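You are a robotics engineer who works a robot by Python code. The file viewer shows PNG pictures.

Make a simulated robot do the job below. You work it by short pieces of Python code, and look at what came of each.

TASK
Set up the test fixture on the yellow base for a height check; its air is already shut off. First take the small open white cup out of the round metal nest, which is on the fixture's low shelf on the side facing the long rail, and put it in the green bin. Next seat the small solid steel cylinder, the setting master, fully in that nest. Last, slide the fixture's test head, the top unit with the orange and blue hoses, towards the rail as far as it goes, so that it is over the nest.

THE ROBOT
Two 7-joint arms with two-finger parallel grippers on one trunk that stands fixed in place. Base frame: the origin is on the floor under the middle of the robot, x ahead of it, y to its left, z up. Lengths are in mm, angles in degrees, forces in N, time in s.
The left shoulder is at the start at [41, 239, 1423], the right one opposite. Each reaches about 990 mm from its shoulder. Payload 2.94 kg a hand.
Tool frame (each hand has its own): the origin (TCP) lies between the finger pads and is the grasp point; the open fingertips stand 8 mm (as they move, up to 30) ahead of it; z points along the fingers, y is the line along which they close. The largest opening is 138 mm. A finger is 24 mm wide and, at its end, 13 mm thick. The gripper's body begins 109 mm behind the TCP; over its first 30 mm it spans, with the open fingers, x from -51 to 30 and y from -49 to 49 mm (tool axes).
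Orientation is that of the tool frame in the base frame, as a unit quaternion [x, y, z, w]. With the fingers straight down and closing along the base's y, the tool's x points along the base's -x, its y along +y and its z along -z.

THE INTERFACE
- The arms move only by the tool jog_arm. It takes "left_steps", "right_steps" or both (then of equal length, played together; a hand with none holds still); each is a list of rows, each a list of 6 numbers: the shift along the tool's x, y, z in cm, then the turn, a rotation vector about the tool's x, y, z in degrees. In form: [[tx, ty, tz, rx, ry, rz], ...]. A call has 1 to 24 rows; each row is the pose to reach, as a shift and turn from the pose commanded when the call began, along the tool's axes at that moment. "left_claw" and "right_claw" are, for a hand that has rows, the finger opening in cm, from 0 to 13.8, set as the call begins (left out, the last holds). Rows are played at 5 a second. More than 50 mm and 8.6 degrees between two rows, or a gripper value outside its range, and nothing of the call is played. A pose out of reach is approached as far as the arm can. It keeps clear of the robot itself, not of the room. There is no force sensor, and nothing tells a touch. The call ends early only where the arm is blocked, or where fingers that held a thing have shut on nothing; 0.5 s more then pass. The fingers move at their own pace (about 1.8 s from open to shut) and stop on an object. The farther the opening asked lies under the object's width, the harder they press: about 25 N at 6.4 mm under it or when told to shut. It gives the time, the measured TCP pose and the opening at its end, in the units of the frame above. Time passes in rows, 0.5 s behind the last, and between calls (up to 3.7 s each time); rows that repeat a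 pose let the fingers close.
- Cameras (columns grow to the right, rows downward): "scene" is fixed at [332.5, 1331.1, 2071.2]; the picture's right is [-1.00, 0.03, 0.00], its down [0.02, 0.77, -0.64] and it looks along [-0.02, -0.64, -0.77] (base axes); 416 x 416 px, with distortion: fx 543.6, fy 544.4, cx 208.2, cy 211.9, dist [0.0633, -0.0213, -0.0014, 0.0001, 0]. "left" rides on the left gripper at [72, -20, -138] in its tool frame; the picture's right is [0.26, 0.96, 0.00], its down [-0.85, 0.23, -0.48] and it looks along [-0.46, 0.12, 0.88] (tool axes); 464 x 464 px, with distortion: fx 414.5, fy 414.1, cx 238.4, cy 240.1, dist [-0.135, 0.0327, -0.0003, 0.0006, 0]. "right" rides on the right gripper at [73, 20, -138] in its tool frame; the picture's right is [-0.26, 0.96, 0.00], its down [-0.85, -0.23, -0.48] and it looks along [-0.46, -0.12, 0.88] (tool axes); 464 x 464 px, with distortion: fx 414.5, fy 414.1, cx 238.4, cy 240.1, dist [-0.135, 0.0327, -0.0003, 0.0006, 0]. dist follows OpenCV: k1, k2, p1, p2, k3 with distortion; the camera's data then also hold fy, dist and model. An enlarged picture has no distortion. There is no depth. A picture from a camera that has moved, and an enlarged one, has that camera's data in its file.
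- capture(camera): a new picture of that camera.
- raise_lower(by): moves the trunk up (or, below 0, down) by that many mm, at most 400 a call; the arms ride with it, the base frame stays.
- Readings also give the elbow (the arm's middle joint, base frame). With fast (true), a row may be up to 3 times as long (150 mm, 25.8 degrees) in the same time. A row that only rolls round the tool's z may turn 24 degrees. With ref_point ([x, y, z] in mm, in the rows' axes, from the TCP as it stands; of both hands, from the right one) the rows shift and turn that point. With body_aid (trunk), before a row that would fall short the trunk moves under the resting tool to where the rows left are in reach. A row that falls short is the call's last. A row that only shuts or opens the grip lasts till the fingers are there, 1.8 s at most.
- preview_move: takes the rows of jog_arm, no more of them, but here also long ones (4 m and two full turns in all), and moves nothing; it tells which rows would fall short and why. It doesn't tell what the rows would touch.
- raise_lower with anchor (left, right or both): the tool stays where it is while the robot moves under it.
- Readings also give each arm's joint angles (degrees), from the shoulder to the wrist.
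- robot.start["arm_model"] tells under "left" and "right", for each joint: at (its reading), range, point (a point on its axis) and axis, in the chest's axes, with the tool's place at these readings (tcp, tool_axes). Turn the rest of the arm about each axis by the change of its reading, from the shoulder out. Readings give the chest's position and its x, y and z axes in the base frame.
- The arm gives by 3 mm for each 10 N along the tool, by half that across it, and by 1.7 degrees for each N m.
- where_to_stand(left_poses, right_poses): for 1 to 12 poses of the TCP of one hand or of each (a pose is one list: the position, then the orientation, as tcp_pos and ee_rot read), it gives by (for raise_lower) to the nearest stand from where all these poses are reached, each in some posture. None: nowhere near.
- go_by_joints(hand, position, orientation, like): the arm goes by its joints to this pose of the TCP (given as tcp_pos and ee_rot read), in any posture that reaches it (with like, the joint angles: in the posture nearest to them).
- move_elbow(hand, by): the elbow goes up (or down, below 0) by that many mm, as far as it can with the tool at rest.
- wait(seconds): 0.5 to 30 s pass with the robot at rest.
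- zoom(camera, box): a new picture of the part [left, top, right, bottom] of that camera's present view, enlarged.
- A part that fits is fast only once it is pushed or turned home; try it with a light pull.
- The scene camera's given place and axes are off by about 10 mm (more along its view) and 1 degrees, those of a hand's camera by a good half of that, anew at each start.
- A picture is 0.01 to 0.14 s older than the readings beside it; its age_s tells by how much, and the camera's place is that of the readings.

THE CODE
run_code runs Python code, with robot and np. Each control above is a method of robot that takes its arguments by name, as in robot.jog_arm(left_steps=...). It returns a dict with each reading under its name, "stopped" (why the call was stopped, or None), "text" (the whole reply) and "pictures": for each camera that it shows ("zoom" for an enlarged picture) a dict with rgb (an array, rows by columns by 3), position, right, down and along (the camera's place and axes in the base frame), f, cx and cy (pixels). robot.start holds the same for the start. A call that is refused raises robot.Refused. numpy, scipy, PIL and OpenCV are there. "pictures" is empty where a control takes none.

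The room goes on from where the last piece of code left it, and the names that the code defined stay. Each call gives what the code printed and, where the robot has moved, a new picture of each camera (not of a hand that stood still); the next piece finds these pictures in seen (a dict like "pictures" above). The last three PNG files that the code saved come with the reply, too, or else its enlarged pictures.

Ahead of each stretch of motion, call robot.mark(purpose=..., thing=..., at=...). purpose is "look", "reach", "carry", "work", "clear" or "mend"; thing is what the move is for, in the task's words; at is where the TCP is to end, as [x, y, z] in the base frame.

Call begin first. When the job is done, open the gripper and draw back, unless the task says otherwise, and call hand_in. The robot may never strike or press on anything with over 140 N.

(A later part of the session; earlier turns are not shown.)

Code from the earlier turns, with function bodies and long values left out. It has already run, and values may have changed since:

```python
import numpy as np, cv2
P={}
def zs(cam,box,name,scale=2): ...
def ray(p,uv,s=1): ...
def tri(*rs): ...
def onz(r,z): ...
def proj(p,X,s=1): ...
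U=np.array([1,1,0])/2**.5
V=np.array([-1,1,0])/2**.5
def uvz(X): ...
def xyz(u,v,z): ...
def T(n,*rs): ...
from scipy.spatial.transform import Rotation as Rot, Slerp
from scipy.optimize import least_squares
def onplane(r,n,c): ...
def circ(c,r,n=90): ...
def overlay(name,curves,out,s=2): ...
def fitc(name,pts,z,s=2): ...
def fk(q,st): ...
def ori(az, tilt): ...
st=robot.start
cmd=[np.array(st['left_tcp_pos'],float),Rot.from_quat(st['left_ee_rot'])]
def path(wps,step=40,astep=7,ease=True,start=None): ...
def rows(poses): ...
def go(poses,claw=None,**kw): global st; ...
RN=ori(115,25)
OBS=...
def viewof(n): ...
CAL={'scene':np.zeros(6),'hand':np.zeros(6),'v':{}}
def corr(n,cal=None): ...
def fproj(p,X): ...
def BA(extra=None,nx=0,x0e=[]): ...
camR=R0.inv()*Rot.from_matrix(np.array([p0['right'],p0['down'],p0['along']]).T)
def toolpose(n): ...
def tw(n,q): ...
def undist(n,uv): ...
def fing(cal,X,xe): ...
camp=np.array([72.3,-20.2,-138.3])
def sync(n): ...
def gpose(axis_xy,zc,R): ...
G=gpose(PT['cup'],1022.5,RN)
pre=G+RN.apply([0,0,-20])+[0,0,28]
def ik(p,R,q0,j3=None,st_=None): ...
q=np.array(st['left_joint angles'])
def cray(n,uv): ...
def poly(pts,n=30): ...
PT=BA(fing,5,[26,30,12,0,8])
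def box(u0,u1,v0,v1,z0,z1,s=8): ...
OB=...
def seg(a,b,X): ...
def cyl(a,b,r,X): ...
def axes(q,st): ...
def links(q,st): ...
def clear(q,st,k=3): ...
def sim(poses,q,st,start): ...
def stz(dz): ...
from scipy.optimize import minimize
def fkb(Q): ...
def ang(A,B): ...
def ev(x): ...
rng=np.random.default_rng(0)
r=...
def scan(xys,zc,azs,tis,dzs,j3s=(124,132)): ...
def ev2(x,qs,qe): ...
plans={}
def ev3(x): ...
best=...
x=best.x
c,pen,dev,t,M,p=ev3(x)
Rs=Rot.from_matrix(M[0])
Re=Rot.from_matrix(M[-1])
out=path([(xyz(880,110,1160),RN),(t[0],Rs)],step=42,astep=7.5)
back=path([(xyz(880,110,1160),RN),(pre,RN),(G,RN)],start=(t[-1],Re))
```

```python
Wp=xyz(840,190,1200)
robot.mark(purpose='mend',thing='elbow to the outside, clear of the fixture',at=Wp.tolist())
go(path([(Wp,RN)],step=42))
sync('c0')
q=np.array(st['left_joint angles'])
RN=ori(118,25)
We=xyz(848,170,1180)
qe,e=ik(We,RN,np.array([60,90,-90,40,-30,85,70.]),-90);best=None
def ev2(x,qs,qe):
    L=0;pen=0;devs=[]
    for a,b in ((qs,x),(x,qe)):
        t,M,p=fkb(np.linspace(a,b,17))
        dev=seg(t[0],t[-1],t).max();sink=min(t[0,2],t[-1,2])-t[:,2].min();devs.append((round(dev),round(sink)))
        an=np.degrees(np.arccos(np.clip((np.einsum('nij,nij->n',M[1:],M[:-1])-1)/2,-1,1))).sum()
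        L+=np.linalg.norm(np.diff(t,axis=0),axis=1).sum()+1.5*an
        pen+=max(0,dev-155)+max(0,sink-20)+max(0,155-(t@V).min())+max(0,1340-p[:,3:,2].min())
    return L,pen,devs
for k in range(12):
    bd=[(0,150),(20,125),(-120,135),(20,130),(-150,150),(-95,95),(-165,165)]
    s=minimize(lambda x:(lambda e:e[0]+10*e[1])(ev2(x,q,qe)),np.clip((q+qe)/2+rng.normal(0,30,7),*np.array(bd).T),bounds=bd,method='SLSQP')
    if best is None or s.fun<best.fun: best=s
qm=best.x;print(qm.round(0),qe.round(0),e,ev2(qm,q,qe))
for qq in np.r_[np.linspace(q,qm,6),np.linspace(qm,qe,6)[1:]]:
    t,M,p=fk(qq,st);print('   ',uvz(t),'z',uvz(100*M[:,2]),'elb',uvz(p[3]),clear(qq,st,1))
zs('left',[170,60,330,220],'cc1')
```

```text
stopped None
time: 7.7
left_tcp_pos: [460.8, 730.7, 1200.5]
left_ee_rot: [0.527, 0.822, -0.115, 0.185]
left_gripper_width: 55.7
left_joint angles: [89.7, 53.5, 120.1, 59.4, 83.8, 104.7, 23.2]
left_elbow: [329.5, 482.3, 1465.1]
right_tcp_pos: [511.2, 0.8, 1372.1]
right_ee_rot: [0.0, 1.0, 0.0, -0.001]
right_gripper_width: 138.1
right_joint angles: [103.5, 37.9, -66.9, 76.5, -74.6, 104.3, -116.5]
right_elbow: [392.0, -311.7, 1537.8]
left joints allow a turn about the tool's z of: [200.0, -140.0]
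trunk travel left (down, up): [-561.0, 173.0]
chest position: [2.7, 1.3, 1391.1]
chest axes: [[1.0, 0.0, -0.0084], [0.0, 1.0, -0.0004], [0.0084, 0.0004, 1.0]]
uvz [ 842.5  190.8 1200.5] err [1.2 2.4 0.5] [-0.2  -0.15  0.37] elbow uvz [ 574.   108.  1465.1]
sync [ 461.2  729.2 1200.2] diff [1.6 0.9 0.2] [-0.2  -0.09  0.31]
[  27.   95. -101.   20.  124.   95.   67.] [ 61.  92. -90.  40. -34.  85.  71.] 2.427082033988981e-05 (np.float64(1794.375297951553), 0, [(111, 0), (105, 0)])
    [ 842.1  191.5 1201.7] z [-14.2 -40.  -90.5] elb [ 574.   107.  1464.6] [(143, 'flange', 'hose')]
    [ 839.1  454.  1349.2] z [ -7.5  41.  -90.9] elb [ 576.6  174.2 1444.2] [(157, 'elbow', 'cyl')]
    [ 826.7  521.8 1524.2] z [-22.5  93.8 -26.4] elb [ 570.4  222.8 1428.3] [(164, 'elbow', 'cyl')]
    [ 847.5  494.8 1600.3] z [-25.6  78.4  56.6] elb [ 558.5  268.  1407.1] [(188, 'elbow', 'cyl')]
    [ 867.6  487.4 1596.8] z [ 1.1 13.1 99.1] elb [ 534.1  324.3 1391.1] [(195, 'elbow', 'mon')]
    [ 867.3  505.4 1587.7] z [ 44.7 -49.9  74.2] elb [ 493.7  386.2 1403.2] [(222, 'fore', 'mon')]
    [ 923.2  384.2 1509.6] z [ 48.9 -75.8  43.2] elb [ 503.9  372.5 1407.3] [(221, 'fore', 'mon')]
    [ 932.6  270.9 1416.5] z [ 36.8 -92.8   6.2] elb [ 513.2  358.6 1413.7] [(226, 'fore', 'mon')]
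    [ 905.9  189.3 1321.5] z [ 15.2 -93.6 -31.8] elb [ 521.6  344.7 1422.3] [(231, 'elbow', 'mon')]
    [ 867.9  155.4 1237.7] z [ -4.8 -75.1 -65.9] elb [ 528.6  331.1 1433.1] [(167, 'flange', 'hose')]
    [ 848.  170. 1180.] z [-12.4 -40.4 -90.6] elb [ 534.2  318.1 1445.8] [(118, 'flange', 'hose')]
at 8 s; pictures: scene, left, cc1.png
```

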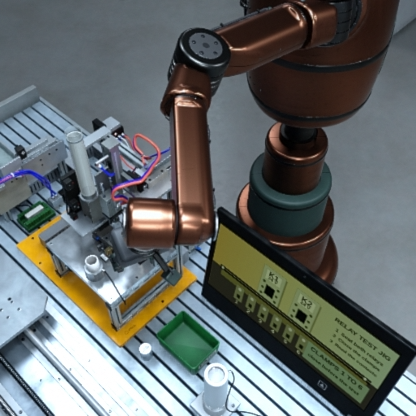

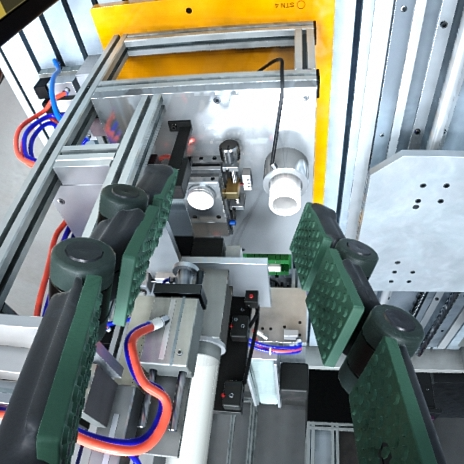

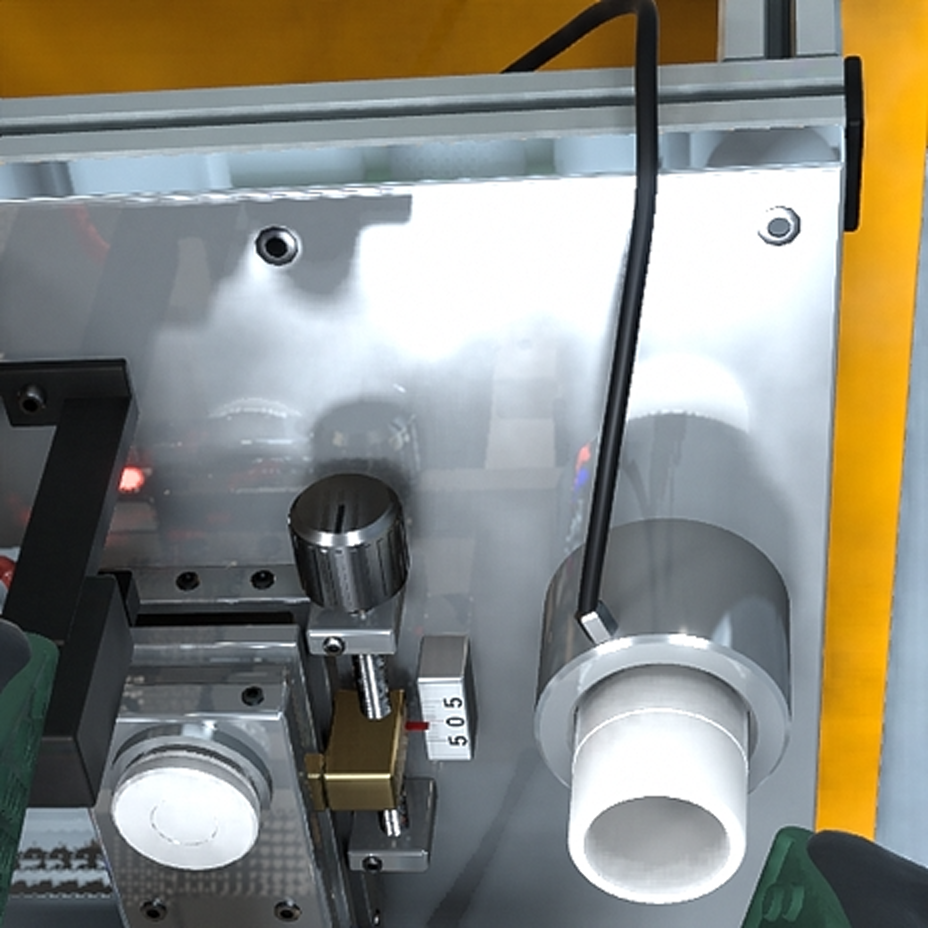

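```python
qm[3]=33;qm[1]=98
print(ev2(qm,q,qe))
t,M,_=fk(qm,st)
robot.mark(purpose='mend',thing='elbow to the outside, clear of the fixture',at=We.tolist())
st=robot.go_by_joints(hand='left',position=t.tolist(),orientation=Rot.from_matrix(M).as_quat().tolist(),like=qm.tolist())
print(st['stopped'],st['text'])
q=np.array(st['left_joint angles'])
r=ev2(q,q+1e-3,qe);print(r)
if np.abs(q-qm).max()<20 and r[2][1][0]<170:
    st=robot.go_by_joints(hand='left',position=We.tolist(),orientation=RN.as_quat().tolist(),like=qe.tolist())
    print(st['stopped'],st['text']);q=np.array(st['left_joint angles'])
    cmd[0],cmd[1]=We,RN
sync('d0')
```

```text
(np.float64(1981.6798007065893), np.float64(24.857550173962636), [(121, 0), (108, 0)])
Traceback (most recent call last):
  File "code23", line 6, in <module>
    st=robot.go_by_joints(hand='left',position=t.tolist(),orientation=Rot.from_matrix(M).as_quat().tolist(),like=qm.tolist())
Refused: it found no way there; nothing moved
at 8 s; pictures: scene
```

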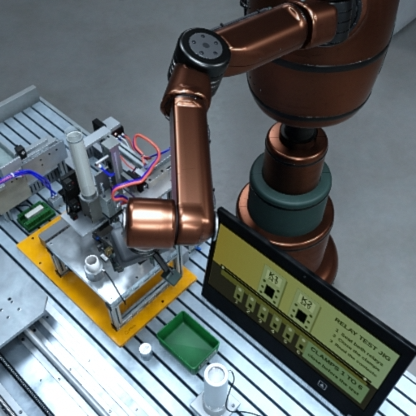

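```python
def evn(Qs):
    L=0;pen=0;devs=[]
    for a,b in zip(Qs[:-1],Qs[1:]):
        t,M,p=fkb(np.linspace(a,b,13))
        dev=np.linalg.norm(t-np.linspace(t[0],t[-1],13),axis=1).max();sink=min(t[0,2],t[-1,2])-t[:,2].min();devs.append((round(dev),round(sink)))
        an=np.degrees(np.arccos(np.clip((np.einsum('nij,nij->n',M[1:],M[:-1])-1)/2,-1,1))).sum()
        L+=np.linalg.norm(np.diff(t,axis=0),axis=1).sum()+1.5*an
        pen+=max(0,dev-165)+max(0,sink-20)+max(0,150-(t@V).min())+max(0,1340-p[:,3:,2].min())
    return L,pen,devs
sols=[]
for k in range(20):
    bd=[(0,150),(20,125),(-120,135),(28,130),(-145,145),(-95,95),(-160,160)]
    s=minimize(lambda x:(lambda e:e[0]+10*e[1])(evn([q,x,qe])),np.clip((q+qe)/2+rng.normal(0,40,7),*np.array(bd).T),bounds=bd,method='SLSQP')
    sols.append((s.fun,s.x))
sols.sort(key=lambda a:a[0])
for f_,x in sols[:10]: print(round(f_),x.round(0),evn([q,x,qe])[1:])
qm=sols[0][1]
for qq in np.r_[np.linspace(q,qm,6),np.linspace(qm,qe,6)[1:]]:
    t,M,p=fk(qq,st);print('   ',uvz(t),'z',uvz(100*M[:,2]),'elb',uvz(p[3]),clear(qq,st,1))
t,M,_=fk(qm,st)
print(robot.preview_move(left_steps=rows([(t,Rot.from_matrix(M))]))['text'])
print(robot.where_to_stand(left_poses=[t.tolist()+Rot.from_matrix(M).as_quat().tolist()])['text'])
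```

```text
2698 [ 10. 102. -86.  28. 145.  95.  76.] (np.float64(68.20840116661779), [(233, 0), (165, 0)])
2698 [ 10. 102. -86.  28. 145.  95.  76.] (np.float64(68.20819126236086), [(233, 0), (165, 0)])
2698 [ 10. 102. -86.  28. 145.  95.  76.] (np.float64(68.2086302482553), [(233, 0), (165, 0)])
2698 [ 10. 102. -86.  28. 145.  95.  76.] (np.float64(68.20823363287323), [(233, 0), (165, 0)])
2698 [ 10. 102. -86.  28. 145.  95.  76.] (np.float64(68.20792479678354), [(233, 0), (165, 0)])
2698 [ 10. 102. -86.  28. 145.  95.  76.] (np.float64(68.20825713136568), [(233, 0), (165, 0)])
2698 [ 10. 102. -86.  28. 145.  95.  76.] (np.float64(68.20736932259436), [(233, 0), (165, 0)])
2698 [ 10. 102. -86.  28. 145.  95.  76.] (np.float64(68.2104879468499), [(233, 0), (165, 0)])
2698 [ 10. 102. -86.  28. 145.  95.  76.] (np.float64(68.21221446011373), [(233, 0), (165, 0)])
2698 [ 10. 102. -86.  28. 145.  95.  76.] (np.float64(68.20397864028888), [(233, 0), (165, 0)])
    [ 842.1  191.5 1201.7] z [-14.2 -40.  -90.5] elb [ 574.   107.  1464.6] [(143, 'flange', 'hose')]
    [ 835.   471.7 1329.3] z [ -4.9  35.6 -93.3] elb [ 576.   189.5 1432.5] [(159, 'elbow', 'cyl')]
    [ 819.5  560.9 1494.1] z [-18.7  90.8 -37.5] elb [ 563.1  253.4 1415.8] [(177, 'elbow', 'cyl')]
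    [ 833.5  562.1 1565.4] z [-23.8  88.4  40.1] elb [ 542.1  308.1 1405.1] [(207, 'elbow', 'mon')]
    [ 828.3  592.5 1580.1] z [-3.9 39.9 91.6] elb [ 510.1  363.5 1407.8] [(216, 'elbow', 'mon')]
    [ 790.4  627.9 1642.3] z [ 34.  -19.1  92.1] elb [ 468.2  411.2 1441.6] [(239, 'wrist', 'mon')]
    [ 885.9  484.7 1573.3] z [ 50.6 -55.5  66. ] elb [ 481.2  398.2 1433.1] [(229, 'wrist', 'mon')]
    [ 923.   334.1 1473.1] z [ 44.3 -85.5  27.1] elb [ 495.2  381.8 1428.5] [(228, 'fore', 'mon')]
    [ 906.1  215.2 1359.6] z [ 21.4 -96.1 -17.6] elb [ 509.4  362.4 1428.8] [(235, 'fore', 'mon')]
    [ 867.   158.8 1253.6] z [ -2.9 -80.  -60. ] elb [ 522.7  340.9 1434.5] [(179, 'flange', 'hose')]
    [ 848.  170. 1180.] z [-12.4 -40.4 -90.6] elb [ 534.2  318.1 1445.8] [(118, 'flange', 'hose')]
left hand would fall short: row 1 (row 1: joint 3, 6 at its end (1 is at the shoulder); short by 458.0 mm and 105.0 degrees; another posture of the arm reaches the last pose; with body_aid the robot looks for a place from which the rows are in reach)
by: None
at 8 s; pictures: scene
```

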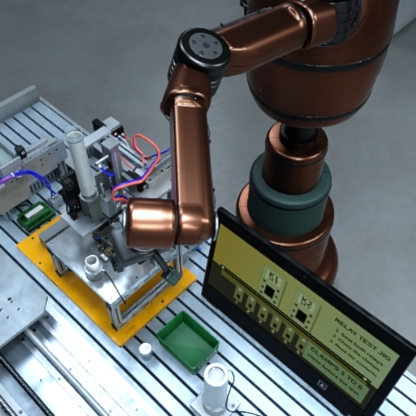

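```python
qe,e=ik(We,RN,np.array([60,90,-75,40,-40,85,70.]),-70)
ss=np.linspace(0,1,41)
def mk(x): return np.linspace(q,qe,41)+np.sin(np.pi*np.outer(ss,[1,2,3]))@x.reshape(3,7)
def cost(x,v=False):
    Q=mk(x);t,M,p=fkb(Q)
    an=np.degrees(np.arccos(np.clip((np.einsum('nij,nij->n',M[1:],M[:-1])-1)/2,-1,1)))
    dl=np.linalg.norm(np.diff(t,axis=0),axis=1);dq=np.linalg.norm(np.diff(Q,axis=0),axis=1)
    h=lambda a:(np.maximum(a,0)**2).sum()
    pen=h(160-t@V)+h(1175-t[:,2])+h(1345-p[:,3:,2])+h(820-t@U)+20*(h(35-Q[:,3])+h(Q[:,5]-105)+h(40-Q[:,5])+h(np.abs(Q[:,4])-125)+h(Q[:,2]-128))
    if v: return dl,an,t,M,Q
    return (dl**2).sum()+4*(an**2).sum()+8*(dq**2).sum()+pen
s=minimize(cost,np.zeros(21),method='L-BFGS-B');dl,an,t,M,Q=cost(s.x,True);print(dl.sum(),an.sum())
wps=[(t[i],Rot.from_matrix(M[i])) for i in range(1,40)]+[(We,RN)]
loop=path(wps,step=45,astep=8.2);print(len(loop))
Qs=sim(loop,q,st,cmd)
for (p_,R_),qq in list(zip(loop,Qs))[::3]+[(loop[-1],Qs[-1])]: print(uvz(p_),uvz(R_.apply([0,0,100])),qq.round(0),uvz(fk(qq,st)[2][3]),clear(qq,st,1))
print(robot.preview_move(left_steps=rows(loop[::-2][::-1][-24:]))['text'])
```

```text
848.5191876102663 361.727080058102
46
[ 844.6  195.  1207. ] [-14.9 -33.4 -93.1] [ 90.  52. 118.  59.  82. 104.  24.] [ 573.1  100.4 1466.3] [(142, 'flange', 'hose')]
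[ 862.5  208.3 1254.3] [-15.5   8.7 -98.4] [ 92.  47. 103.  52.  74. 101.  30.] [ 566.2   64.8 1473.6] [(144, 'j5', 'head')]
[ 878.3  210.1 1314.9] [-10.6  49.  -86.5] [92. 41. 90. 45. 65. 99. 36.] [ 557.2   29.5 1472.9] [(139, 'flange', 'headf')]
[ 887.1  212.4 1382.3] [ -5.5  80.3 -59.3] [90. 37. 77. 39. 56. 97. 42.] [ 550.4    5.6 1462.3] [(138, 'j5', 'head')]
[ 887.   218.3 1448.9] [ -5.3  97.4 -21.9] [86. 36. 65. 34. 47. 97. 48.] [ 5.5010e+02 -1.0000e+00  1.4428e+03] [(119, 'j5', 'head')]
[ 879.4  224.2 1507.9] [-11.3  97.6  18.8] [81. 37. 54. 29. 38. 97. 54.] [ 556.2   10.9 1417. ] [(85, 'j5', 'head')]
[ 867.7  224.9 1553.6] [-20.4  80.6  55.6] [75. 41. 44. 25. 29. 99. 59.] [ 565.3   40.3 1390.4] [(40, 'fore', 'head')]
[ 856.2  217.7 1582.6] [-28.   49.2  82.5] [ 68.  46.  34.  21.  20. 101.  63.] [ 573.1   82.8 1368.2] [(9, 'fore', 'head')]
[ 847.2  203.6 1592.6] [-31.1   9.   94.6] [ 61.  53.  24.  18.  12. 103.  66.] [ 576.   133.1 1352.7] [(46, 'j5', 'cyl')]
[ 842.2  185.8 1583.4] [-28.9 -32.8  90. ] [ 54.  60.  15.  16.   4. 105.  68.] [ 572.9  186.1 1345.7] [(88, 'elbow', 'cyl')]
[ 840.5  169.1 1553.9] [-22.4 -68.5  69.3] [ 46.  67.   7.  17.  -5. 106.  70.] [ 563.3  238.7 1345.8] [(136, 'elbow', 'cyl')]
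[ 840.9  158.8 1503.6] [-14.7 -92.   36.3] [ 38.  74.   0.  19. -15. 107.  71.] [ 549.   286.1 1354.3] [(155, 'elbow', 'mon')]
[ 841.3  158.5 1432.4] [ -9.1 -99.5  -3.1] [ 31.  81.  -7.  23. -24. 106.  72.] [ 533.7  322.7 1368.6] [(174, 'elbow', 'mon')]
[ 839.9  166.2 1340.5] [ -8.6 -90.2 -42.3] [ 27.  85. -16.  27. -35. 104.  73.] [ 523.1  343.1 1382.3] [(194, 'elbow', 'mon')]
[ 839.7  170.6 1237.7] [-12.6 -64.9 -75. ] [ 31.  87. -28.  32. -51.  99.  75.] [ 525.7  339.  1389.4] [(167, 'flange', 'hose')]
[ 848.  170. 1180.] [-12.4 -40.4 -90.6] [ 38.  85. -37.  35. -65.  95.  77.] [ 535.8  321.  1391.9] [(118, 'flange', 'hose')]
[ 848.  170. 1180.] [-12.4 -40.4 -90.6] [ 38.  85. -37.  35. -65.  95.  77.] [ 535.8  321.  1391.9] [(118, 'flange', 'hose')]
left hand would fall short: row 12 (row 12: joint 6 at its end (1 is at the shoulder); short by 12.0 mm and 304.0 degrees; another posture of the arm reaches the last pose; with body_aid the robot looks for a place from which the rows are in reach)
at 8 s; pictures: scene
```

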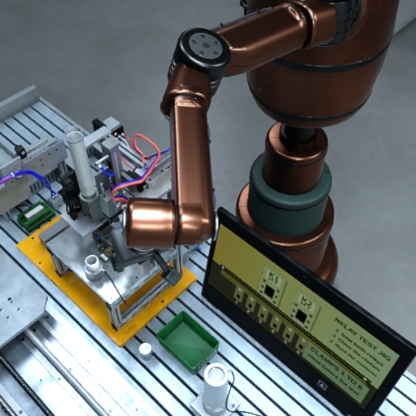

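```python
def rows(poses):
    out=[];prev=np.zeros(3)
    for p,R in poses:
        rv=np.degrees((cmd[1].inv()*R).as_rotvec());n=np.linalg.norm(rv)
        if n>90:
            alt=rv*(1-360/n)
            if np.linalg.norm(alt-prev)<np.linalg.norm(rv-prev): rv=alt
        prev=rv;out.append([*(cmd[1].inv().apply(p-cmd[0])/10).tolist(),*rv.tolist()])
    return out
bump=np.minimum(1,1.6*np.sin(np.pi*ss))
qe,e=ik(We,RN,np.array([60,90,-60,40,-40,85,70.]),-55)
def cost(x,v=False):
    Q=mk(x);t,M,p=fkb(Q)
    an=np.degrees(np.arccos(np.clip((np.einsum('nij,nij->n',M[1:],M[:-1])-1)/2,-1,1)))
    dl=np.linalg.norm(np.diff(t,axis=0),axis=1);dq=np.linalg.norm(np.diff(Q,axis=0),axis=1)
    h=lambda a:(np.maximum(a,0)**2).sum()
    pen=h(160+140*bump-t@V)+h(1175-t[:,2])+h(1385-p[:,3:,2])+h(820-t@U)+20*(h(35+12*bump-Q[:,3])+h(Q[:,5]-105+22*bump)+h(40-Q[:,5])+h(np.abs(Q[:,4])-125)+h(Q[:,2]-128))
    if v: return dl,an,t,M,Q
    return (dl**2).sum()+4*(an**2).sum()+150*(dq**2).sum()+pen
s=minimize(cost,np.zeros(21),method='L-BFGS-B');dl,an,t,M,Q=cost(s.x,True);print(dl.sum(),an.sum())
wps=[(t[i],Rot.from_matrix(M[i])) for i in range(1,40)]+[(We,RN)]
loop=path(wps,step=45,astep=8.0);print(len(loop))
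Qs=sim(loop,q,st,cmd)
for (p_,R_),qq in list(zip(loop,Qs))[::3]+[(loop[-1],Qs[-1])]: print(uvz(p_),uvz(R_.apply([0,0,100])),qq.round(0),uvz(fk(qq,st)[2][3]),clear(qq,st,1))
print(robot.preview_move(left_steps=rows(loop[:24]))['text'])
```

```text
1587.2318541681911 378.15676205758405
51
[ 843.3  206.7 1201.6] [-14.1 -33.7 -93.1] [ 89.  53. 118.  59.  83. 104.  24.] [ 574.1  106.2 1463.5] [(147, 'elbow', 'head')]
[ 850.7  301.7 1224.5] [-14.    6.2 -98.8] [ 87.  53. 105.  55.  76.  98.  27.] [ 575.2  108.8 1457.1] [(144, 'elbow', 'head')]
[ 854.8  384.  1278.4] [-14.6  45.2 -88. ] [84. 52. 93. 52. 70. 92. 30.] [ 576.1  107.9 1449. ] [(129, 'elbow', 'cyl')]
[ 854.7  443.7 1358.1] [-16.1  76.5 -62.4] [81. 51. 81. 49. 63. 87. 33.] [ 576.9  105.7 1437. ] [(115, 'elbow', 'cyl')]
[ 849.3  475.8 1454.2] [-18.7  94.6 -26.3] [77. 51. 69. 48. 55. 82. 37.] [ 578.   107.  1419.8] [(104, 'elbow', 'cyl')]
[ 838.1  482.2 1554.8] [-22.5  96.4  14.2] [71. 52. 58. 48. 48. 77. 40.] [ 579.1  119.8 1399. ] [(101, 'upper', 'cyl')]
[ 825.1  467.8 1648.7] [-25.7  81.4  52.1] [65. 56. 48. 47. 40. 73. 44.] [ 578.9  149.5 1380.1] [(98, 'upper', 'cyl')]
[ 817.   436.5 1727.2] [-24.9  52.7  81.3] [58. 61. 39. 46. 33. 69. 47.] [ 574.9  194.  1370.4] [(102, 'elbow', 'cyl')]
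[ 819.5  393.5 1783.8] [-17.4  16.3  97.1] [51. 69. 31. 44. 25. 65. 50.] [ 564.7  245.3 1374.5] [(149, 'elbow', 'cyl')]
[ 834.4  345.7 1814.6] [ -2.9 -20.5  97.8] [44. 78. 22. 41. 18. 62. 53.] [ 548.5  293.9 1392.8] [(199, 'elbow', 'mon')]
[ 859.9  301.6 1816.9] [ 16.6 -51.2  84.3] [38. 86. 13. 38. 11. 60. 56.] [ 528.1  333.4 1421.2] [(225, 'elbow', 'mon')]
[ 893.   267.5 1788.3] [ 37.8 -71.3  59. ] [32. 95.  3. 36.  4. 59. 59.] [ 507.1  360.1 1453.8] [(262, 'elbow', 'mon')]
[ 929.2  246.5 1718.3] [ 55.2 -79.7  24.5] [ 29. 101. -10.  34.  -3.  60.  61.] [ 490.5  373.7 1481. ] [(296, 'upper', 'endp')]
[ 955.7  234.1 1597.9] [ 60.4 -78.3 -14.7] [ 31. 104. -26.  34. -12.  64.  64.] [ 486.1  376.4 1488.5] [(301, 'upper', 'endp')]
[ 955.2  220.3 1465.7] [ 50.1 -72.8 -46.8] [ 36. 101. -38.  33. -24.  71.  68.] [ 496.3  368.9 1474.1] [(290, 'elbow', 'mon')]
[ 927.7  199.2 1337.3] [ 28.7 -64.1 -71.2] [ 40.  97. -46.  34. -36.  79.  71.] [ 511.2  355.  1451.3] [(238, 'flange', 'hose')]
[ 873.3  176.3 1218.3] [ -0.8 -48.5 -87.4] [ 43.  91. -54.  36. -47.  87.  74.] [ 528.5  332.7 1424.1] [(151, 'flange', 'hose')]
[ 848.  170. 1180.] [-12.4 -40.4 -90.6] [ 45.  89. -57.  37. -51.  90.  75.] [ 534.6  322.7 1413.9] [(118, 'flange', 'hose')]
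every row is in reach
at 8 s; pictures: scene
```

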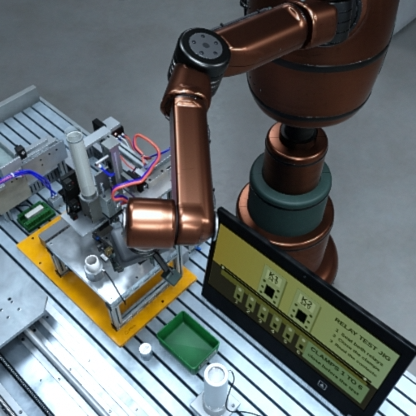

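```python
def cost(x,v=False):
    Q=mk(x);t,M,p=fkb(Q)
    an=np.degrees(np.arccos(np.clip((np.einsum('nij,nij->n',M[1:],M[:-1])-1)/2,-1,1)))
    dl=np.linalg.norm(np.diff(t,axis=0),axis=1);dq=np.linalg.norm(np.diff(Q,axis=0),axis=1)
    h=lambda a:(np.maximum(a,0)**2).sum()
    pen=h(160-t@V)+h(150-p[:,5]@V)+h(1175-t[:,2])+h(1405-p[:,5,2])+h(820-t@U)+20*(h(35+12*bump-Q[:,3])+h(Q[:,5]-105+18*bump)+h(40-Q[:,5])+h(np.abs(Q[:,4])-125)+h(Q[:,2]-128))
    if v: return dl,an,t,M,Q
    return (dl**2).sum()+4*(an**2).sum()+25*(dq**2).sum()+pen
s=minimize(cost,np.zeros(21),method='L-BFGS-B');dl,an,t,M,Q=cost(s.x,True);print(dl.sum(),an.sum())
wps=[(t[i],Rot.from_matrix(M[i])) for i in range(1,40)]+[(We,RN)]
loop=path(wps,step=45,astep=8.2);print(len(loop))
Qs=sim(loop,q,st,cmd)
for (p_,R_),qq in list(zip(loop,Qs))[::3]+[(loop[-1],Qs[-1])]:
    print(uvz(p_),uvz(R_.apply([0,0,100])),qq.round(0),uvz(fk(qq,st)[2][3]),clear(qq,st,1),clear(ik(p_,R_,qq,qq[2]-25)[0],st,1))
print(robot.preview_move(left_steps=rows(loop[:24]))['text'])
print(np.array(rows(loop[:24]))[-4:].round(1))
```

```text
1121.31828309649 360.3993675870025
46
[ 843.6  201.6 1202.4] [-14.3 -33.4 -93.2] [ 90.  53. 118.  59.  83. 104.  24.] [ 573.6  102.3 1464.2] [(145, 'flange', 'hose')] [(83, 'elbow', 'cyl')]
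[ 855.8  265.9 1231.1] [-13.6   8.2 -98.7] [ 89.  49. 104.  56.  76.  98.  27.] [ 571.5   82.7 1460.8] [(141, 'elbow', 'head')] [(62, 'elbow', 'cyl')]
[ 866.5  322.3 1289.2] [-11.8  48.4 -86.7] [87. 46. 91. 53. 68. 92. 31.] [ 569.3   64.8 1452.1] [(133, 'j5', 'head')] [(75, 'elbow', 'cyl')]
[ 869.   365.3 1366.1] [-12.2  79.7 -59.1] [83. 44. 79. 51. 60. 88. 35.] [ 568.5   54.3 1434.7] [(111, 'elbow', 'cyl')] [(74, 'upper', 'cyl')]
[ 861.3  390.1 1448.5] [-16.5  96.4 -21.1] [78. 43. 68. 49. 51. 85. 39.] [ 569.8   55.7 1407.6] [(83, 'elbow', 'cyl')] [(66, 'upper', 'cyl')]
[ 846.7  394.2 1523.9] [-23.2  95.1  20.2] [71. 44. 57. 48. 42. 84. 43.] [ 571.9   72.9 1373.4] [(59, 'elbow', 'cyl')] [(43, 'elbow', 'cyl')]
[ 831.2  378.3 1583.5] [-29.2  76.5  57.5] [62. 47. 48. 46. 33. 83. 47.] [ 572.   106.6 1337.4] [(49, 'elbow', 'cyl')] [(63, 'elbow', 'endp')]
[ 820.2  345.6 1622.2] [-31.1  44.   84.3] [53. 51. 41. 45. 24. 83. 51.] [ 567.3  154.8 1307.5] [(35, 'elbow', 'cyl')] [(105, 'elbow', 'plate')]
[ 816.2  301.4 1637.3] [-27.7   3.7  96. ] [43. 57. 34. 44. 15. 84. 55.] [ 556.8  211.5 1290.4] [(80, 'elbow', 'endp')] [(110, 'elbow', 'mon')]
[ 819.3  251.3 1628. ] [-20.  -37.2  90.6] [33. 63. 27. 44.  7. 85. 59.] [ 541.8  268.5 1290.4] [(100, 'elbow', 'mon')] [(134, 'elbow', 'mon')]
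[ 827.1  202.6 1593. ] [-10.7 -71.6  69. ] [25. 70. 21. 43. -1. 86. 62.] [ 525.7  317.7 1307.2] [(116, 'elbow', 'mon')] [(174, 'elbow', 'mon')]
[ 836.6  164.2 1533.4] [ -2.6 -93.6  35. ] [18. 78. 13. 42. -9. 88. 66.] [ 511.8  353.1 1336. ] [(147, 'elbow', 'mon')] [(214, 'elbow', 'mon')]
[ 844.4  146.8 1451. ] [  2.  -99.8  -5.3] [ 14.  85.   3.  41. -18.  90.  68.] [ 502.7  372.9 1368.5] [(184, 'elbow', 'mon')] [(230, 'cam', 'hose')]
[ 848.1  155.3 1348.9] [  1.4 -89.5 -44.5] [ 15.  89. -10.  39. -29.  91.  71.] [ 501.4  376.  1392.9] [(210, 'elbow', 'mon')] [(216, 'flange', 'hose')]
[ 846.5  169.  1236.8] [ -6.5 -64.6 -76. ] [ 26.  89. -27.  37. -47.  93.  74.] [ 516.6  354.  1395.8] [(163, 'flange', 'hose')] [(163, 'flange', 'hose')]
[ 848.  170. 1180.] [-12.4 -40.4 -90.6] [ 38.  86. -39.  35. -63.  94.  77.] [ 535.6  321.4 1394.2] [(118, 'flange', 'hose')] [(118, 'flange', 'hose')]
[ 848.  170. 1180.] [-12.4 -40.4 -90.6] [ 38.  86. -39.  35. -63.  94.  77.] [ 535.6  321.4 1394.2] [(118, 'flange', 'hose')] [(118, 'flange', 'hose')]
every row is in reach
[[ -3.7  -7.3 -43.7  65.1 148.  -36.1]
 [ -5.3  -7.2 -44.2  69.9 154.2 -38.8]
 [ -6.9  -6.9 -44.3  74.8 160.4 -41.3]
 [ -8.4  -6.5 -44.1  79.7 166.5 -43.9]]
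at 8 s; pictures: scene
```

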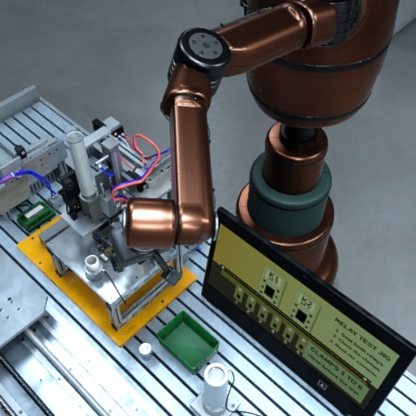

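```python
n=len(loop)
loop=[(p_+np.sin(np.pi*(i+1)/n)**1.5*xyz(0,35,55),R_) for i,(p_,R_) in enumerate(loop)]
Qs=sim(loop,q,st,cmd);mc=min(clear(qq,st,1) for qq in Qs);print(mc,Qs[-1].round(0))
pv=robot.preview_move(left_steps=rows(loop[:22]))['text'];print(pv)
if mc[0][0]>70 and 'every row' in pv:
    robot.mark(purpose='mend',thing='elbow to the outside, clear of the fixture',at=We.tolist())
    go(loop[:22]);q=np.array(st['left_joint angles']);print('expected',Qs[21].round(0))
    Qs=sim(loop[22:],q,st,cmd);print(min(clear(qq,st,1) for qq in Qs),Qs[-1].round(0))
    print(robot.preview_move(left_steps=rows(loop[22:]))['text'])
```

```text
[(73, 'elbow', 'cyl')] [ 39.  86. -41.  35. -62.  94.  77.]
every row is in reach
stopped None
time: 13.5
left_tcp_pos: [309.7, 851.8, 1676.3]
left_ee_rot: [-0.024, -0.279, -0.09, 0.956]
left_gripper_width: 55.7
left_joint angles: [55.9, 58.2, 36.9, 41.2, 27.8, 79.8, 51.8]
left_elbow: [279.0, 532.0, 1350.6]
right_tcp_pos: [511.0, 1.0, 1372.2]
right_ee_rot: [-0.001, 1.0, 0.0, -0.001]
right_gripper_width: 138.1
right_joint angles: [103.5, 37.9, -66.9, 76.5, -74.6, 104.3, -116.5]
right_elbow: [392.0, -311.7, 1537.8]
left joints allow a turn about the tool's z of: [240.0, -130.0]
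trunk travel left (down, up): [-561.0, 173.0]
chest position: [2.6, 1.4, 1391.1]
chest axes: [[1.0, 0.0, -0.0082], [0.0, 1.0, -0.0005], [0.0082, 0.0005, 1.0]]
uvz [ 821.3  383.3 1676.3] err [-1.2  2.8 -0.7] [-0.3   0.07 -0.01] elbow uvz [ 573.5  178.9 1350.6]
expected [56. 58. 38. 41. 26. 80. 52.]
[(88, 'elbow', 'cyl')] [ 39.  86. -42.  35. -61.  94.  77.]
every row is in reach
at 13 s; pictures: scene, left
```

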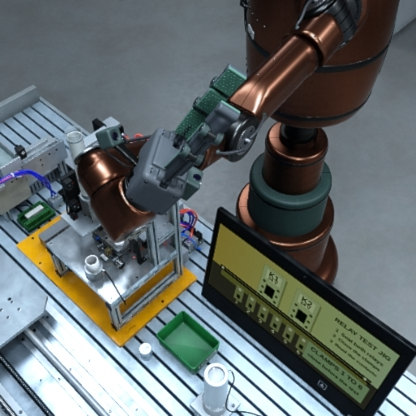

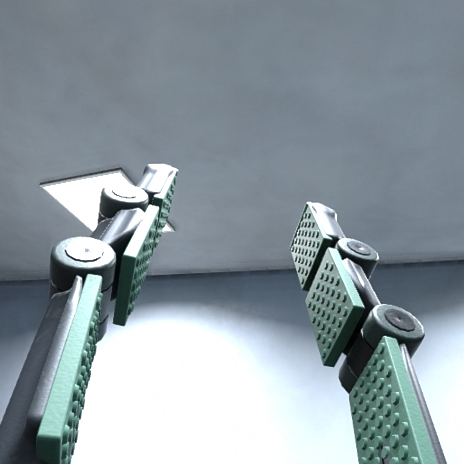

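```python
sync('e0')
robot.mark(purpose='mend',thing='elbow to the outside, clear of the fixture',at=loop[41][0].tolist())
go(loop[22:42]);q=np.array(st['left_joint angles'])
sync('f0')
G=gpose(PT['cup'],1022.5,RN);pre=G+RN.apply([0,0,-12])+[0,0,30]
ap=path([(xyz(846,135,1190),RN),(pre,RN)])
Qs=sim(ap+[(G,RN)],q,st,cmd)
for qq in Qs: print(qq.round(0),clear(qq,st,2))
print(robot.preview_move(left_steps=rows(ap+[(G,RN)]))['text'])
```

```text
sync [ 311.8  852.5 1678.2] diff [0.9 3.5 1.2] [-0.33  0.18 -0.14]
stopped None
time: 18.9
left_tcp_pos: [474.7, 718.7, 1279.8]
left_ee_rot: [0.473, 0.78, -0.114, 0.394]
left_gripper_width: 55.7
left_joint angles: [19.6, 91.8, -23.0, 39.0, -36.4, 91.7, 72.0]
left_elbow: [93.7, 617.2, 1407.2]
right_tcp_pos: [511.4, 0.9, 1372.0]
right_ee_rot: [-0.001, 1.0, 0.0, -0.001]
right_gripper_width: 138.1
right_joint angles: [103.5, 37.9, -66.9, 76.6, -74.7, 104.3, -116.5]
right_elbow: [392.0, -311.7, 1537.8]
left joints allow a turn about the tool's z of: [250.0, -100.0]
trunk travel left (down, up): [-561.0, 173.0]
chest position: [3.6, 0.4, 1392.4]
chest axes: [[1.0, 0.0, -0.0084], [0.0, 1.0, -0.0005], [0.0084, 0.0005, 1.0]]
uvz [ 843.9  172.5 1279.8] err [-3.4 -1.5 -1. ] [-0.1  -0.27  0.08] elbow uvz [ 502.7  370.2 1407.2]
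sync [ 478.4  719.9 1281.6] diff [ 0.3 -0.3  0.8] [-0.45 -0.09 -0.18]
[ 23.  91. -26.  38. -40.  92.  73.] [(184, 'flange', 'hose'), (200, 'flange', 'cyl')]
[ 29.  90. -31.  39. -47.  92.  75.] [(159, 'flange', 'hose'), (174, 'flange', 'headf')]
[ 35.  89. -36.  39. -55.  92.  78.] [(131, 'flange', 'hose'), (145, 'flange', 'headf')]
[ 41.  86. -40.  39. -62.  93.  81.] [(99, 'flange', 'hose'), (115, 'flange', 'headf')]
[ 40.  84. -41.  40. -63.  90.  82.] [(73, 'flange', 'hose'), (97, 'flange', 'headf')]
[ 41.  81. -42.  40. -65.  88.  83.] [(50, 'flange', 'hose'), (77, 'flange', 'headf')]
[ 42.  77. -43.  38. -66.  85.  84.] [(31, 'flange', 'hose'), (55, 'flange', 'headf')]
[ 44.  73. -44.  36. -68.  84.  84.] [(30, 'flange', 'hose'), (41, 'flange', 'headf')]
[ 45.  71. -45.  35. -68.  83.  84.] [(30, 'flange', 'hose'), (35, 'flange', 'headf')]
[ 43.  68. -45.  32. -68.  80.  82.] [(31, 'flange', 'headf'), (38, 'flange', 'hose')]
every row is in reach
at 19 s; pictures: scene, left
```

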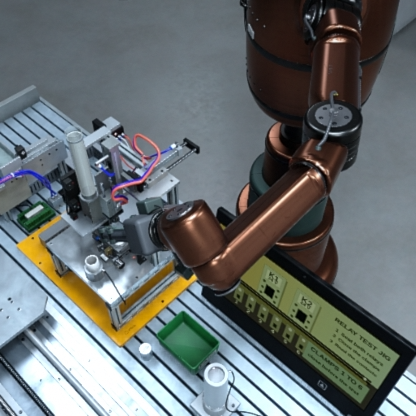

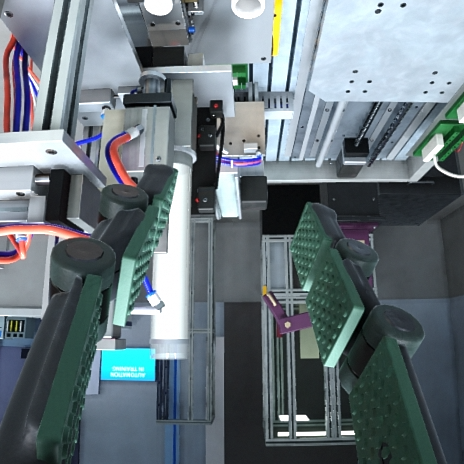

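```python
zs('left',[0,130,240,370],'f1')
robot.mark(purpose='reach',thing='small open white cup',at=G.tolist())
ap=path([(xyz(852,135,1190),RN),(pre,RN)])
go(ap);q=np.array(st['left_joint angles'])
sync('g0')
zs('left',[100,20,340,260],'g1')
print(proj(corr('g1'),[PT[k] for k in ('cup','ss1','ss2','zero','ys')],2).round(0))
```

```text
stopped None
time: 21.3
left_tcp_pos: [581.8, 624.2, 1076.4]
left_ee_rot: [0.504, 0.837, -0.113, 0.182]
left_gripper_width: 55.7
left_joint angles: [44.9, 71.9, -45.7, 35.3, -67.7, 82.9, 84.3]
left_elbow: [218.9, 571.1, 1335.2]
right_tcp_pos: [511.1, 0.9, 1372.3]
right_ee_rot: [-0.001, 1.0, 0.0, -0.001]
right_gripper_width: 138.1
right_joint angles: [103.5, 37.9, -66.9, 76.6, -74.7, 104.3, -116.5]
right_elbow: [392.0, -311.7, 1537.8]
left joints allow a turn about the tool's z of: [250.0, -90.0]
trunk travel left (down, up): [-561.0, 173.0]
chest position: [3.2, 0.4, 1392.5]
chest axes: [[1.0, 0.0, -0.0081], [-0.0001, 1.0, -0.0005], [0.0081, 0.0005, 1.0]]
uvz [ 852.8   30.  1076.4] err [-1.8 -1.5 -0.6] [0.37 0.27 0.03] elbow uvz [ 558.6  249.  1335.2]
sync [ 585.1  623.4 1075.7] diff [ 1.5 -2.3 -1.3] [ 0.2   0.39 -0.01]
[[555. 584.]
 [157. 325.]
 [ 33. 373.]
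 [335. 455.]
 [776. 704.]]
at 21 s; pictures: scene, left, f1.png, g1.png
```

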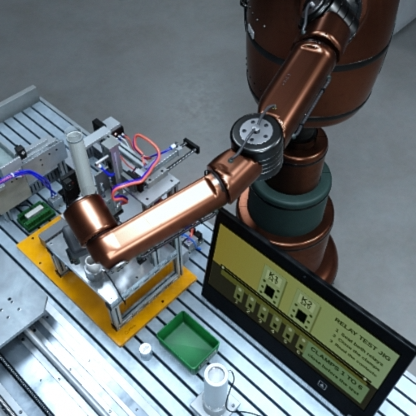

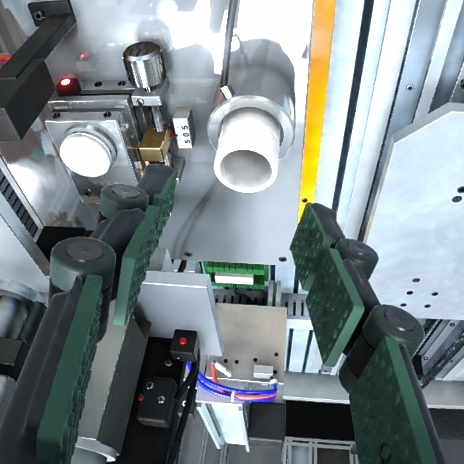

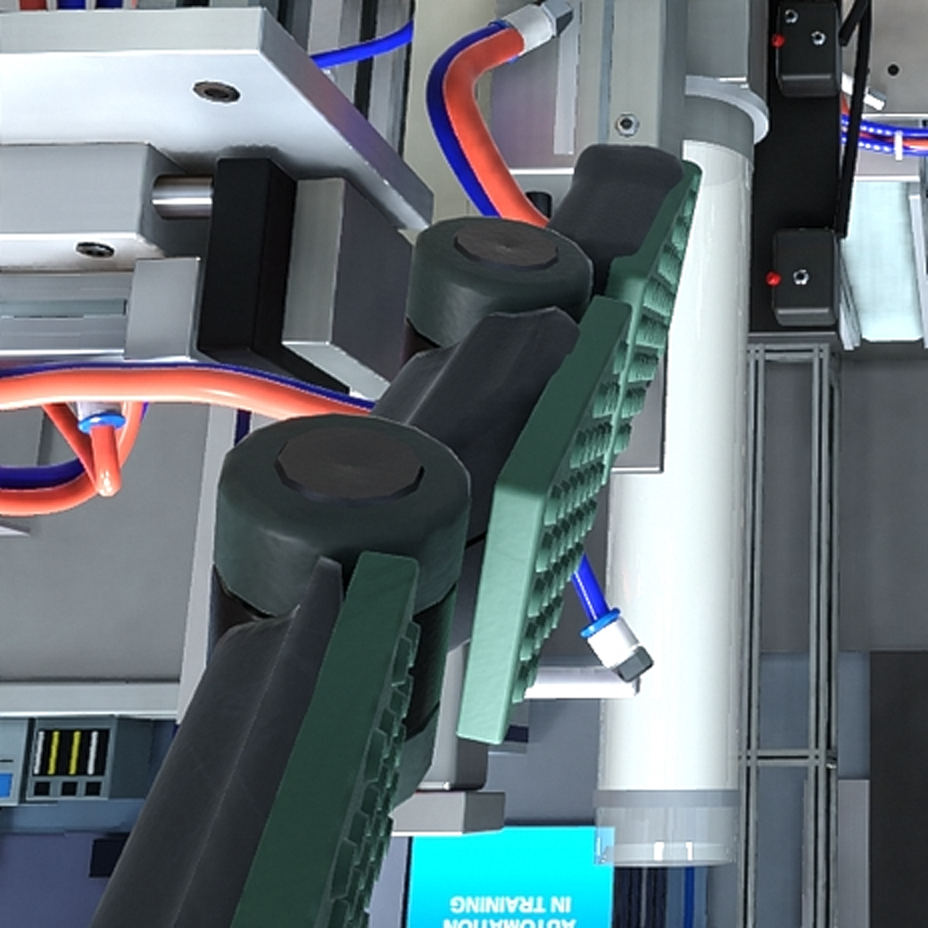

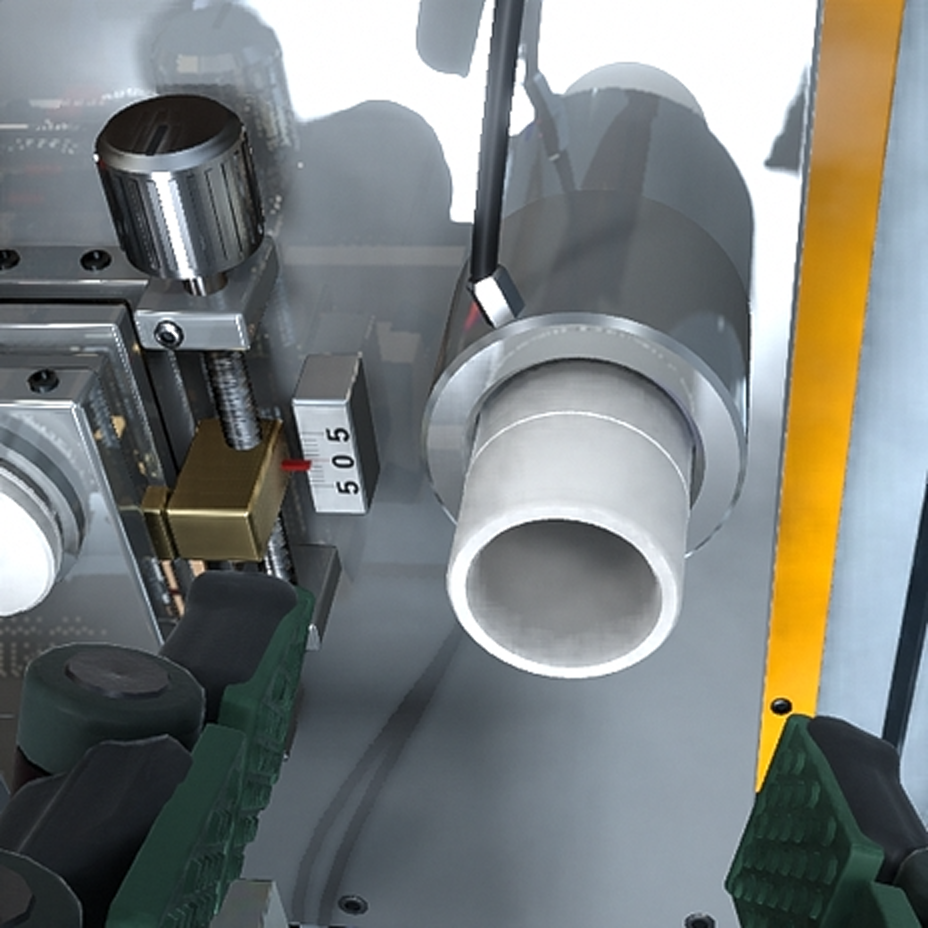

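```python
for k,uv in dict(cup=(565,590),ss1=(167,333),ss2=(43,380),zero=(344,462),ys=(781,706)).items(): OBS[k].append(('g1',*uv))
for k,uv in dict(cup=(657,843),ss1=(332,645),ss2=(252,695),zero=(456,722),sh1=(276,246),sh2=(778,226)).items(): OBS[k].append(('cc1',*uv))
for k,uv in dict(ph2=(216,92),bh2=(95,250),hs=(627,124)).items(): OBS[k].append(('f1',*uv))
OBS['sh3']=[('b1',230,624),('g1',352,904)];OBS['sh4']=[('b1',699,636),('g1',699,921)]
OBS['led']=[('a2',763,532),('f1',773,279),('s4',40,419)]
def BA(extra=None,nx=0,x0e=[],show=('cup','master'),sp=1.0,sa=.15):
    names=list(OBS);ims=sorted({o[0] for k in OBS for o in OBS[k]})
    views=list(dict.fromkeys(viewof(n) for n in P if n in ims and viewof(n)!='scene'))
    X0=np.array([PT[k] if k in PT else tri(*[cray(o[0],o[1:]) for o in OBS[k]])[0] for k in names])
    nv=len(views)
    def unpack(x): return {'scene':x[:6],'hand':x[6:12],'v':{v:x[12+6*i:18+6*i] for i,v in enumerate(views)}},dict(zip(names,x[12+6*nv+nx:].reshape(-1,3))),x[12+6*nv:12+6*nv+nx]
    def f(x):
        cal,X,xe=unpack(x);C={n:corr(n,cal) for n in ims}
        r=[]
        for k in names:
            for n,a,b in OBS[k]: r+=list((fproj(C[n],X[k])+.5)*2-.5-(a,b))
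        r+=list(x[:6]/[8,8,15,.7,.7,.7])+list(x[6:12]/[4,4,6,.4,.4,.4])
        for v in views: r+=list(cal['v'][v]/[sp,sp,sp,sa,sa,sa])
        r+=[(X['sh1'][2]-X[k][2])/.2 for k in ('sh2','sh3','sh4')]+[(X['ph1'][2]-X['ph2'][2])/.2]
        if extra: r+=list(extra(cal,X,xe))
        return np.array(r)
    s=least_squares(f,np.r_[np.zeros(12+6*nv),x0e,X0.ravel()],loss='soft_l1',f_scale=2)
    cal,X,xe=unpack(s.x);CAL.update(cal)
    sd=np.sqrt(np.diag(np.linalg.inv(s.jac.T@s.jac)));_,SX,_=unpack(sd)
    print('rms',np.sqrt(np.mean(s.fun**2)).round(2),'max',np.abs(s.fun).max().round(1),'scene',cal['scene'].round(2),'hand',cal['hand'].round(2),'sd',sd[6:12].round(2),'xe',xe.round(2))
    for v in views: print(cal['v'][v].round(2))
    for k in show: print(k,X[k].round(1),uvz(X[k]),SX[k].round(1))
    return X
_f=fing
def fing2(cal,X,xe): return _f(dict(cal,v={}),X,xe)
PT['sh3']=onz(cray('b1',(230,624)),967.6);PT['sh4']=onz(cray('b1',(699,636)),967.6)
PT=BA(fing2,5,[26,30,12,0,8])
def truetool(n):
    p=corr(n);Rc=Rot.from_matrix(np.array([p['right'],p['down'],p['along']]).T);d=CAL['hand']
    R=Rc*(camR*Rot.from_rotvec(np.radians(d[3:]))).inv()
    return p['position']-R.apply(camp+camR.apply(d[:3])),R
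for n in ('l1','a1','b1','cc1','f1','g1'): print(n,truetool(n)[0].round(1),toolpose(n)[0].round(1))
print(fk(q,st)[0])
```

```text
rms 0.77 max 6.5 scene [ -1.32   3.63 -15.7   -0.28  -0.15  -0.24] hand [ 0.59 -0.35  2.29  0.17  0.44  0.26] sd [0.46 0.64 1.19 0.13 0.14 0.12] xe [29.18 33.13 12.06  1.11  7.84]
[-0.12 -0.18  0.33  0.01  0.06 -0.01]
[-0.58 -0.44 -0.39 -0.01 -0.06  0.07]
[ 0.02  0.23 -0.05 -0.04  0.01 -0.02]
[ 0.73  0.22  0.39 -0.01 -0.06 -0.02]
[ 0.67  0.27 -0.42 -0.03  0.14 -0.04]
[-0.91 -0.05  0.06  0.01 -0.12 -0.  ]
cup [ 588.9  616.4 1025.5] [ 852.3   19.4 1025.5] [1.  1.1 1.4]
master [471.2 760.  857.9] [870.6 204.2 857.9] [1.1 1.2 1.8]
l1 [  49.8  563.2 1430.5] [  49.9  563.1 1430.9]
a1 [ 495.6  689.8 1219.5] [ 495.4  689.9 1219.2]
b1 [ 584.7  628.9 1081.8] [ 584.   628.9 1081.9]
cc1 [ 462.   730.  1200.7] [ 461.2  729.2 1200.2]
f1 [ 477.5  719.  1281.5] [ 478.4  719.9 1281.6]
g1 [ 584.2  623.4 1075.7] [ 585.1  623.4 1075.7]
[ 581.96287038  624.10055298 1077.67846094]
at 21 s; pictures: none, as the robot has not moved
```

```python
cmd[0],cmd[1]=truetool('g1')
G=gpose(PT['cup'],1022.5,RN)
robot.mark(purpose='reach',thing='small open white cup',at=G.tolist())
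go(path([(G,RN)],step=20))
P['h0']=robot.capture(camera='left')['pictures']['left']
zs('left',[100,80,340,320],'h1')
print(toolpose('h1')[0],G)
print(proj(corr('h1'),[PT[k] for k in ('cup','ss1','ss2','zero','ys')],2).round(0))
```

```text
stopped None
time: 22.7
left_tcp_pos: [583.4, 623.2, 1035.8]
left_ee_rot: [0.505, 0.836, -0.111, 0.185]
left_gripper_width: 55.7
left_joint angles: [43.2, 68.7, -45.9, 31.9, -67.3, 80.3, 81.2]
left_elbow: [225.9, 560.3, 1318.9]
right_tcp_pos: [511.2, 0.8, 1372.2]
right_ee_rot: [-0.001, 1.0, 0.0, -0.001]
right_gripper_width: 138.1
right_joint angles: [103.5, 37.9, -66.9, 76.6, -74.7, 104.3, -116.5]
right_elbow: [392.0, -311.7, 1537.8]
left joints allow a turn about the tool's z of: [250.0, -90.0]
trunk travel left (down, up): [-561.0, 173.0]
chest position: [3.4, 0.2, 1392.4]
chest axes: [[1.0, 0.0, -0.0083], [0.0, 1.0, -0.0004], [0.0083, 0.0004, 1.0]]
uvz [ 853.2   28.1 1035.8] err [-2.6  1.2 -0.3] [0.04 0.09 0.26] elbow uvz [ 555.9  236.5 1318.9]
[ 584.9321652   624.13147084 1035.47178528] [ 585.9667862   621.97253894 1036.09461681]
[[520. 605.]
 [ 63. 281.]
 [-86. 349.]
 [276. 403.]
 [777. 562.]]
at 23 s; pictures: scene, left, h1.png
```

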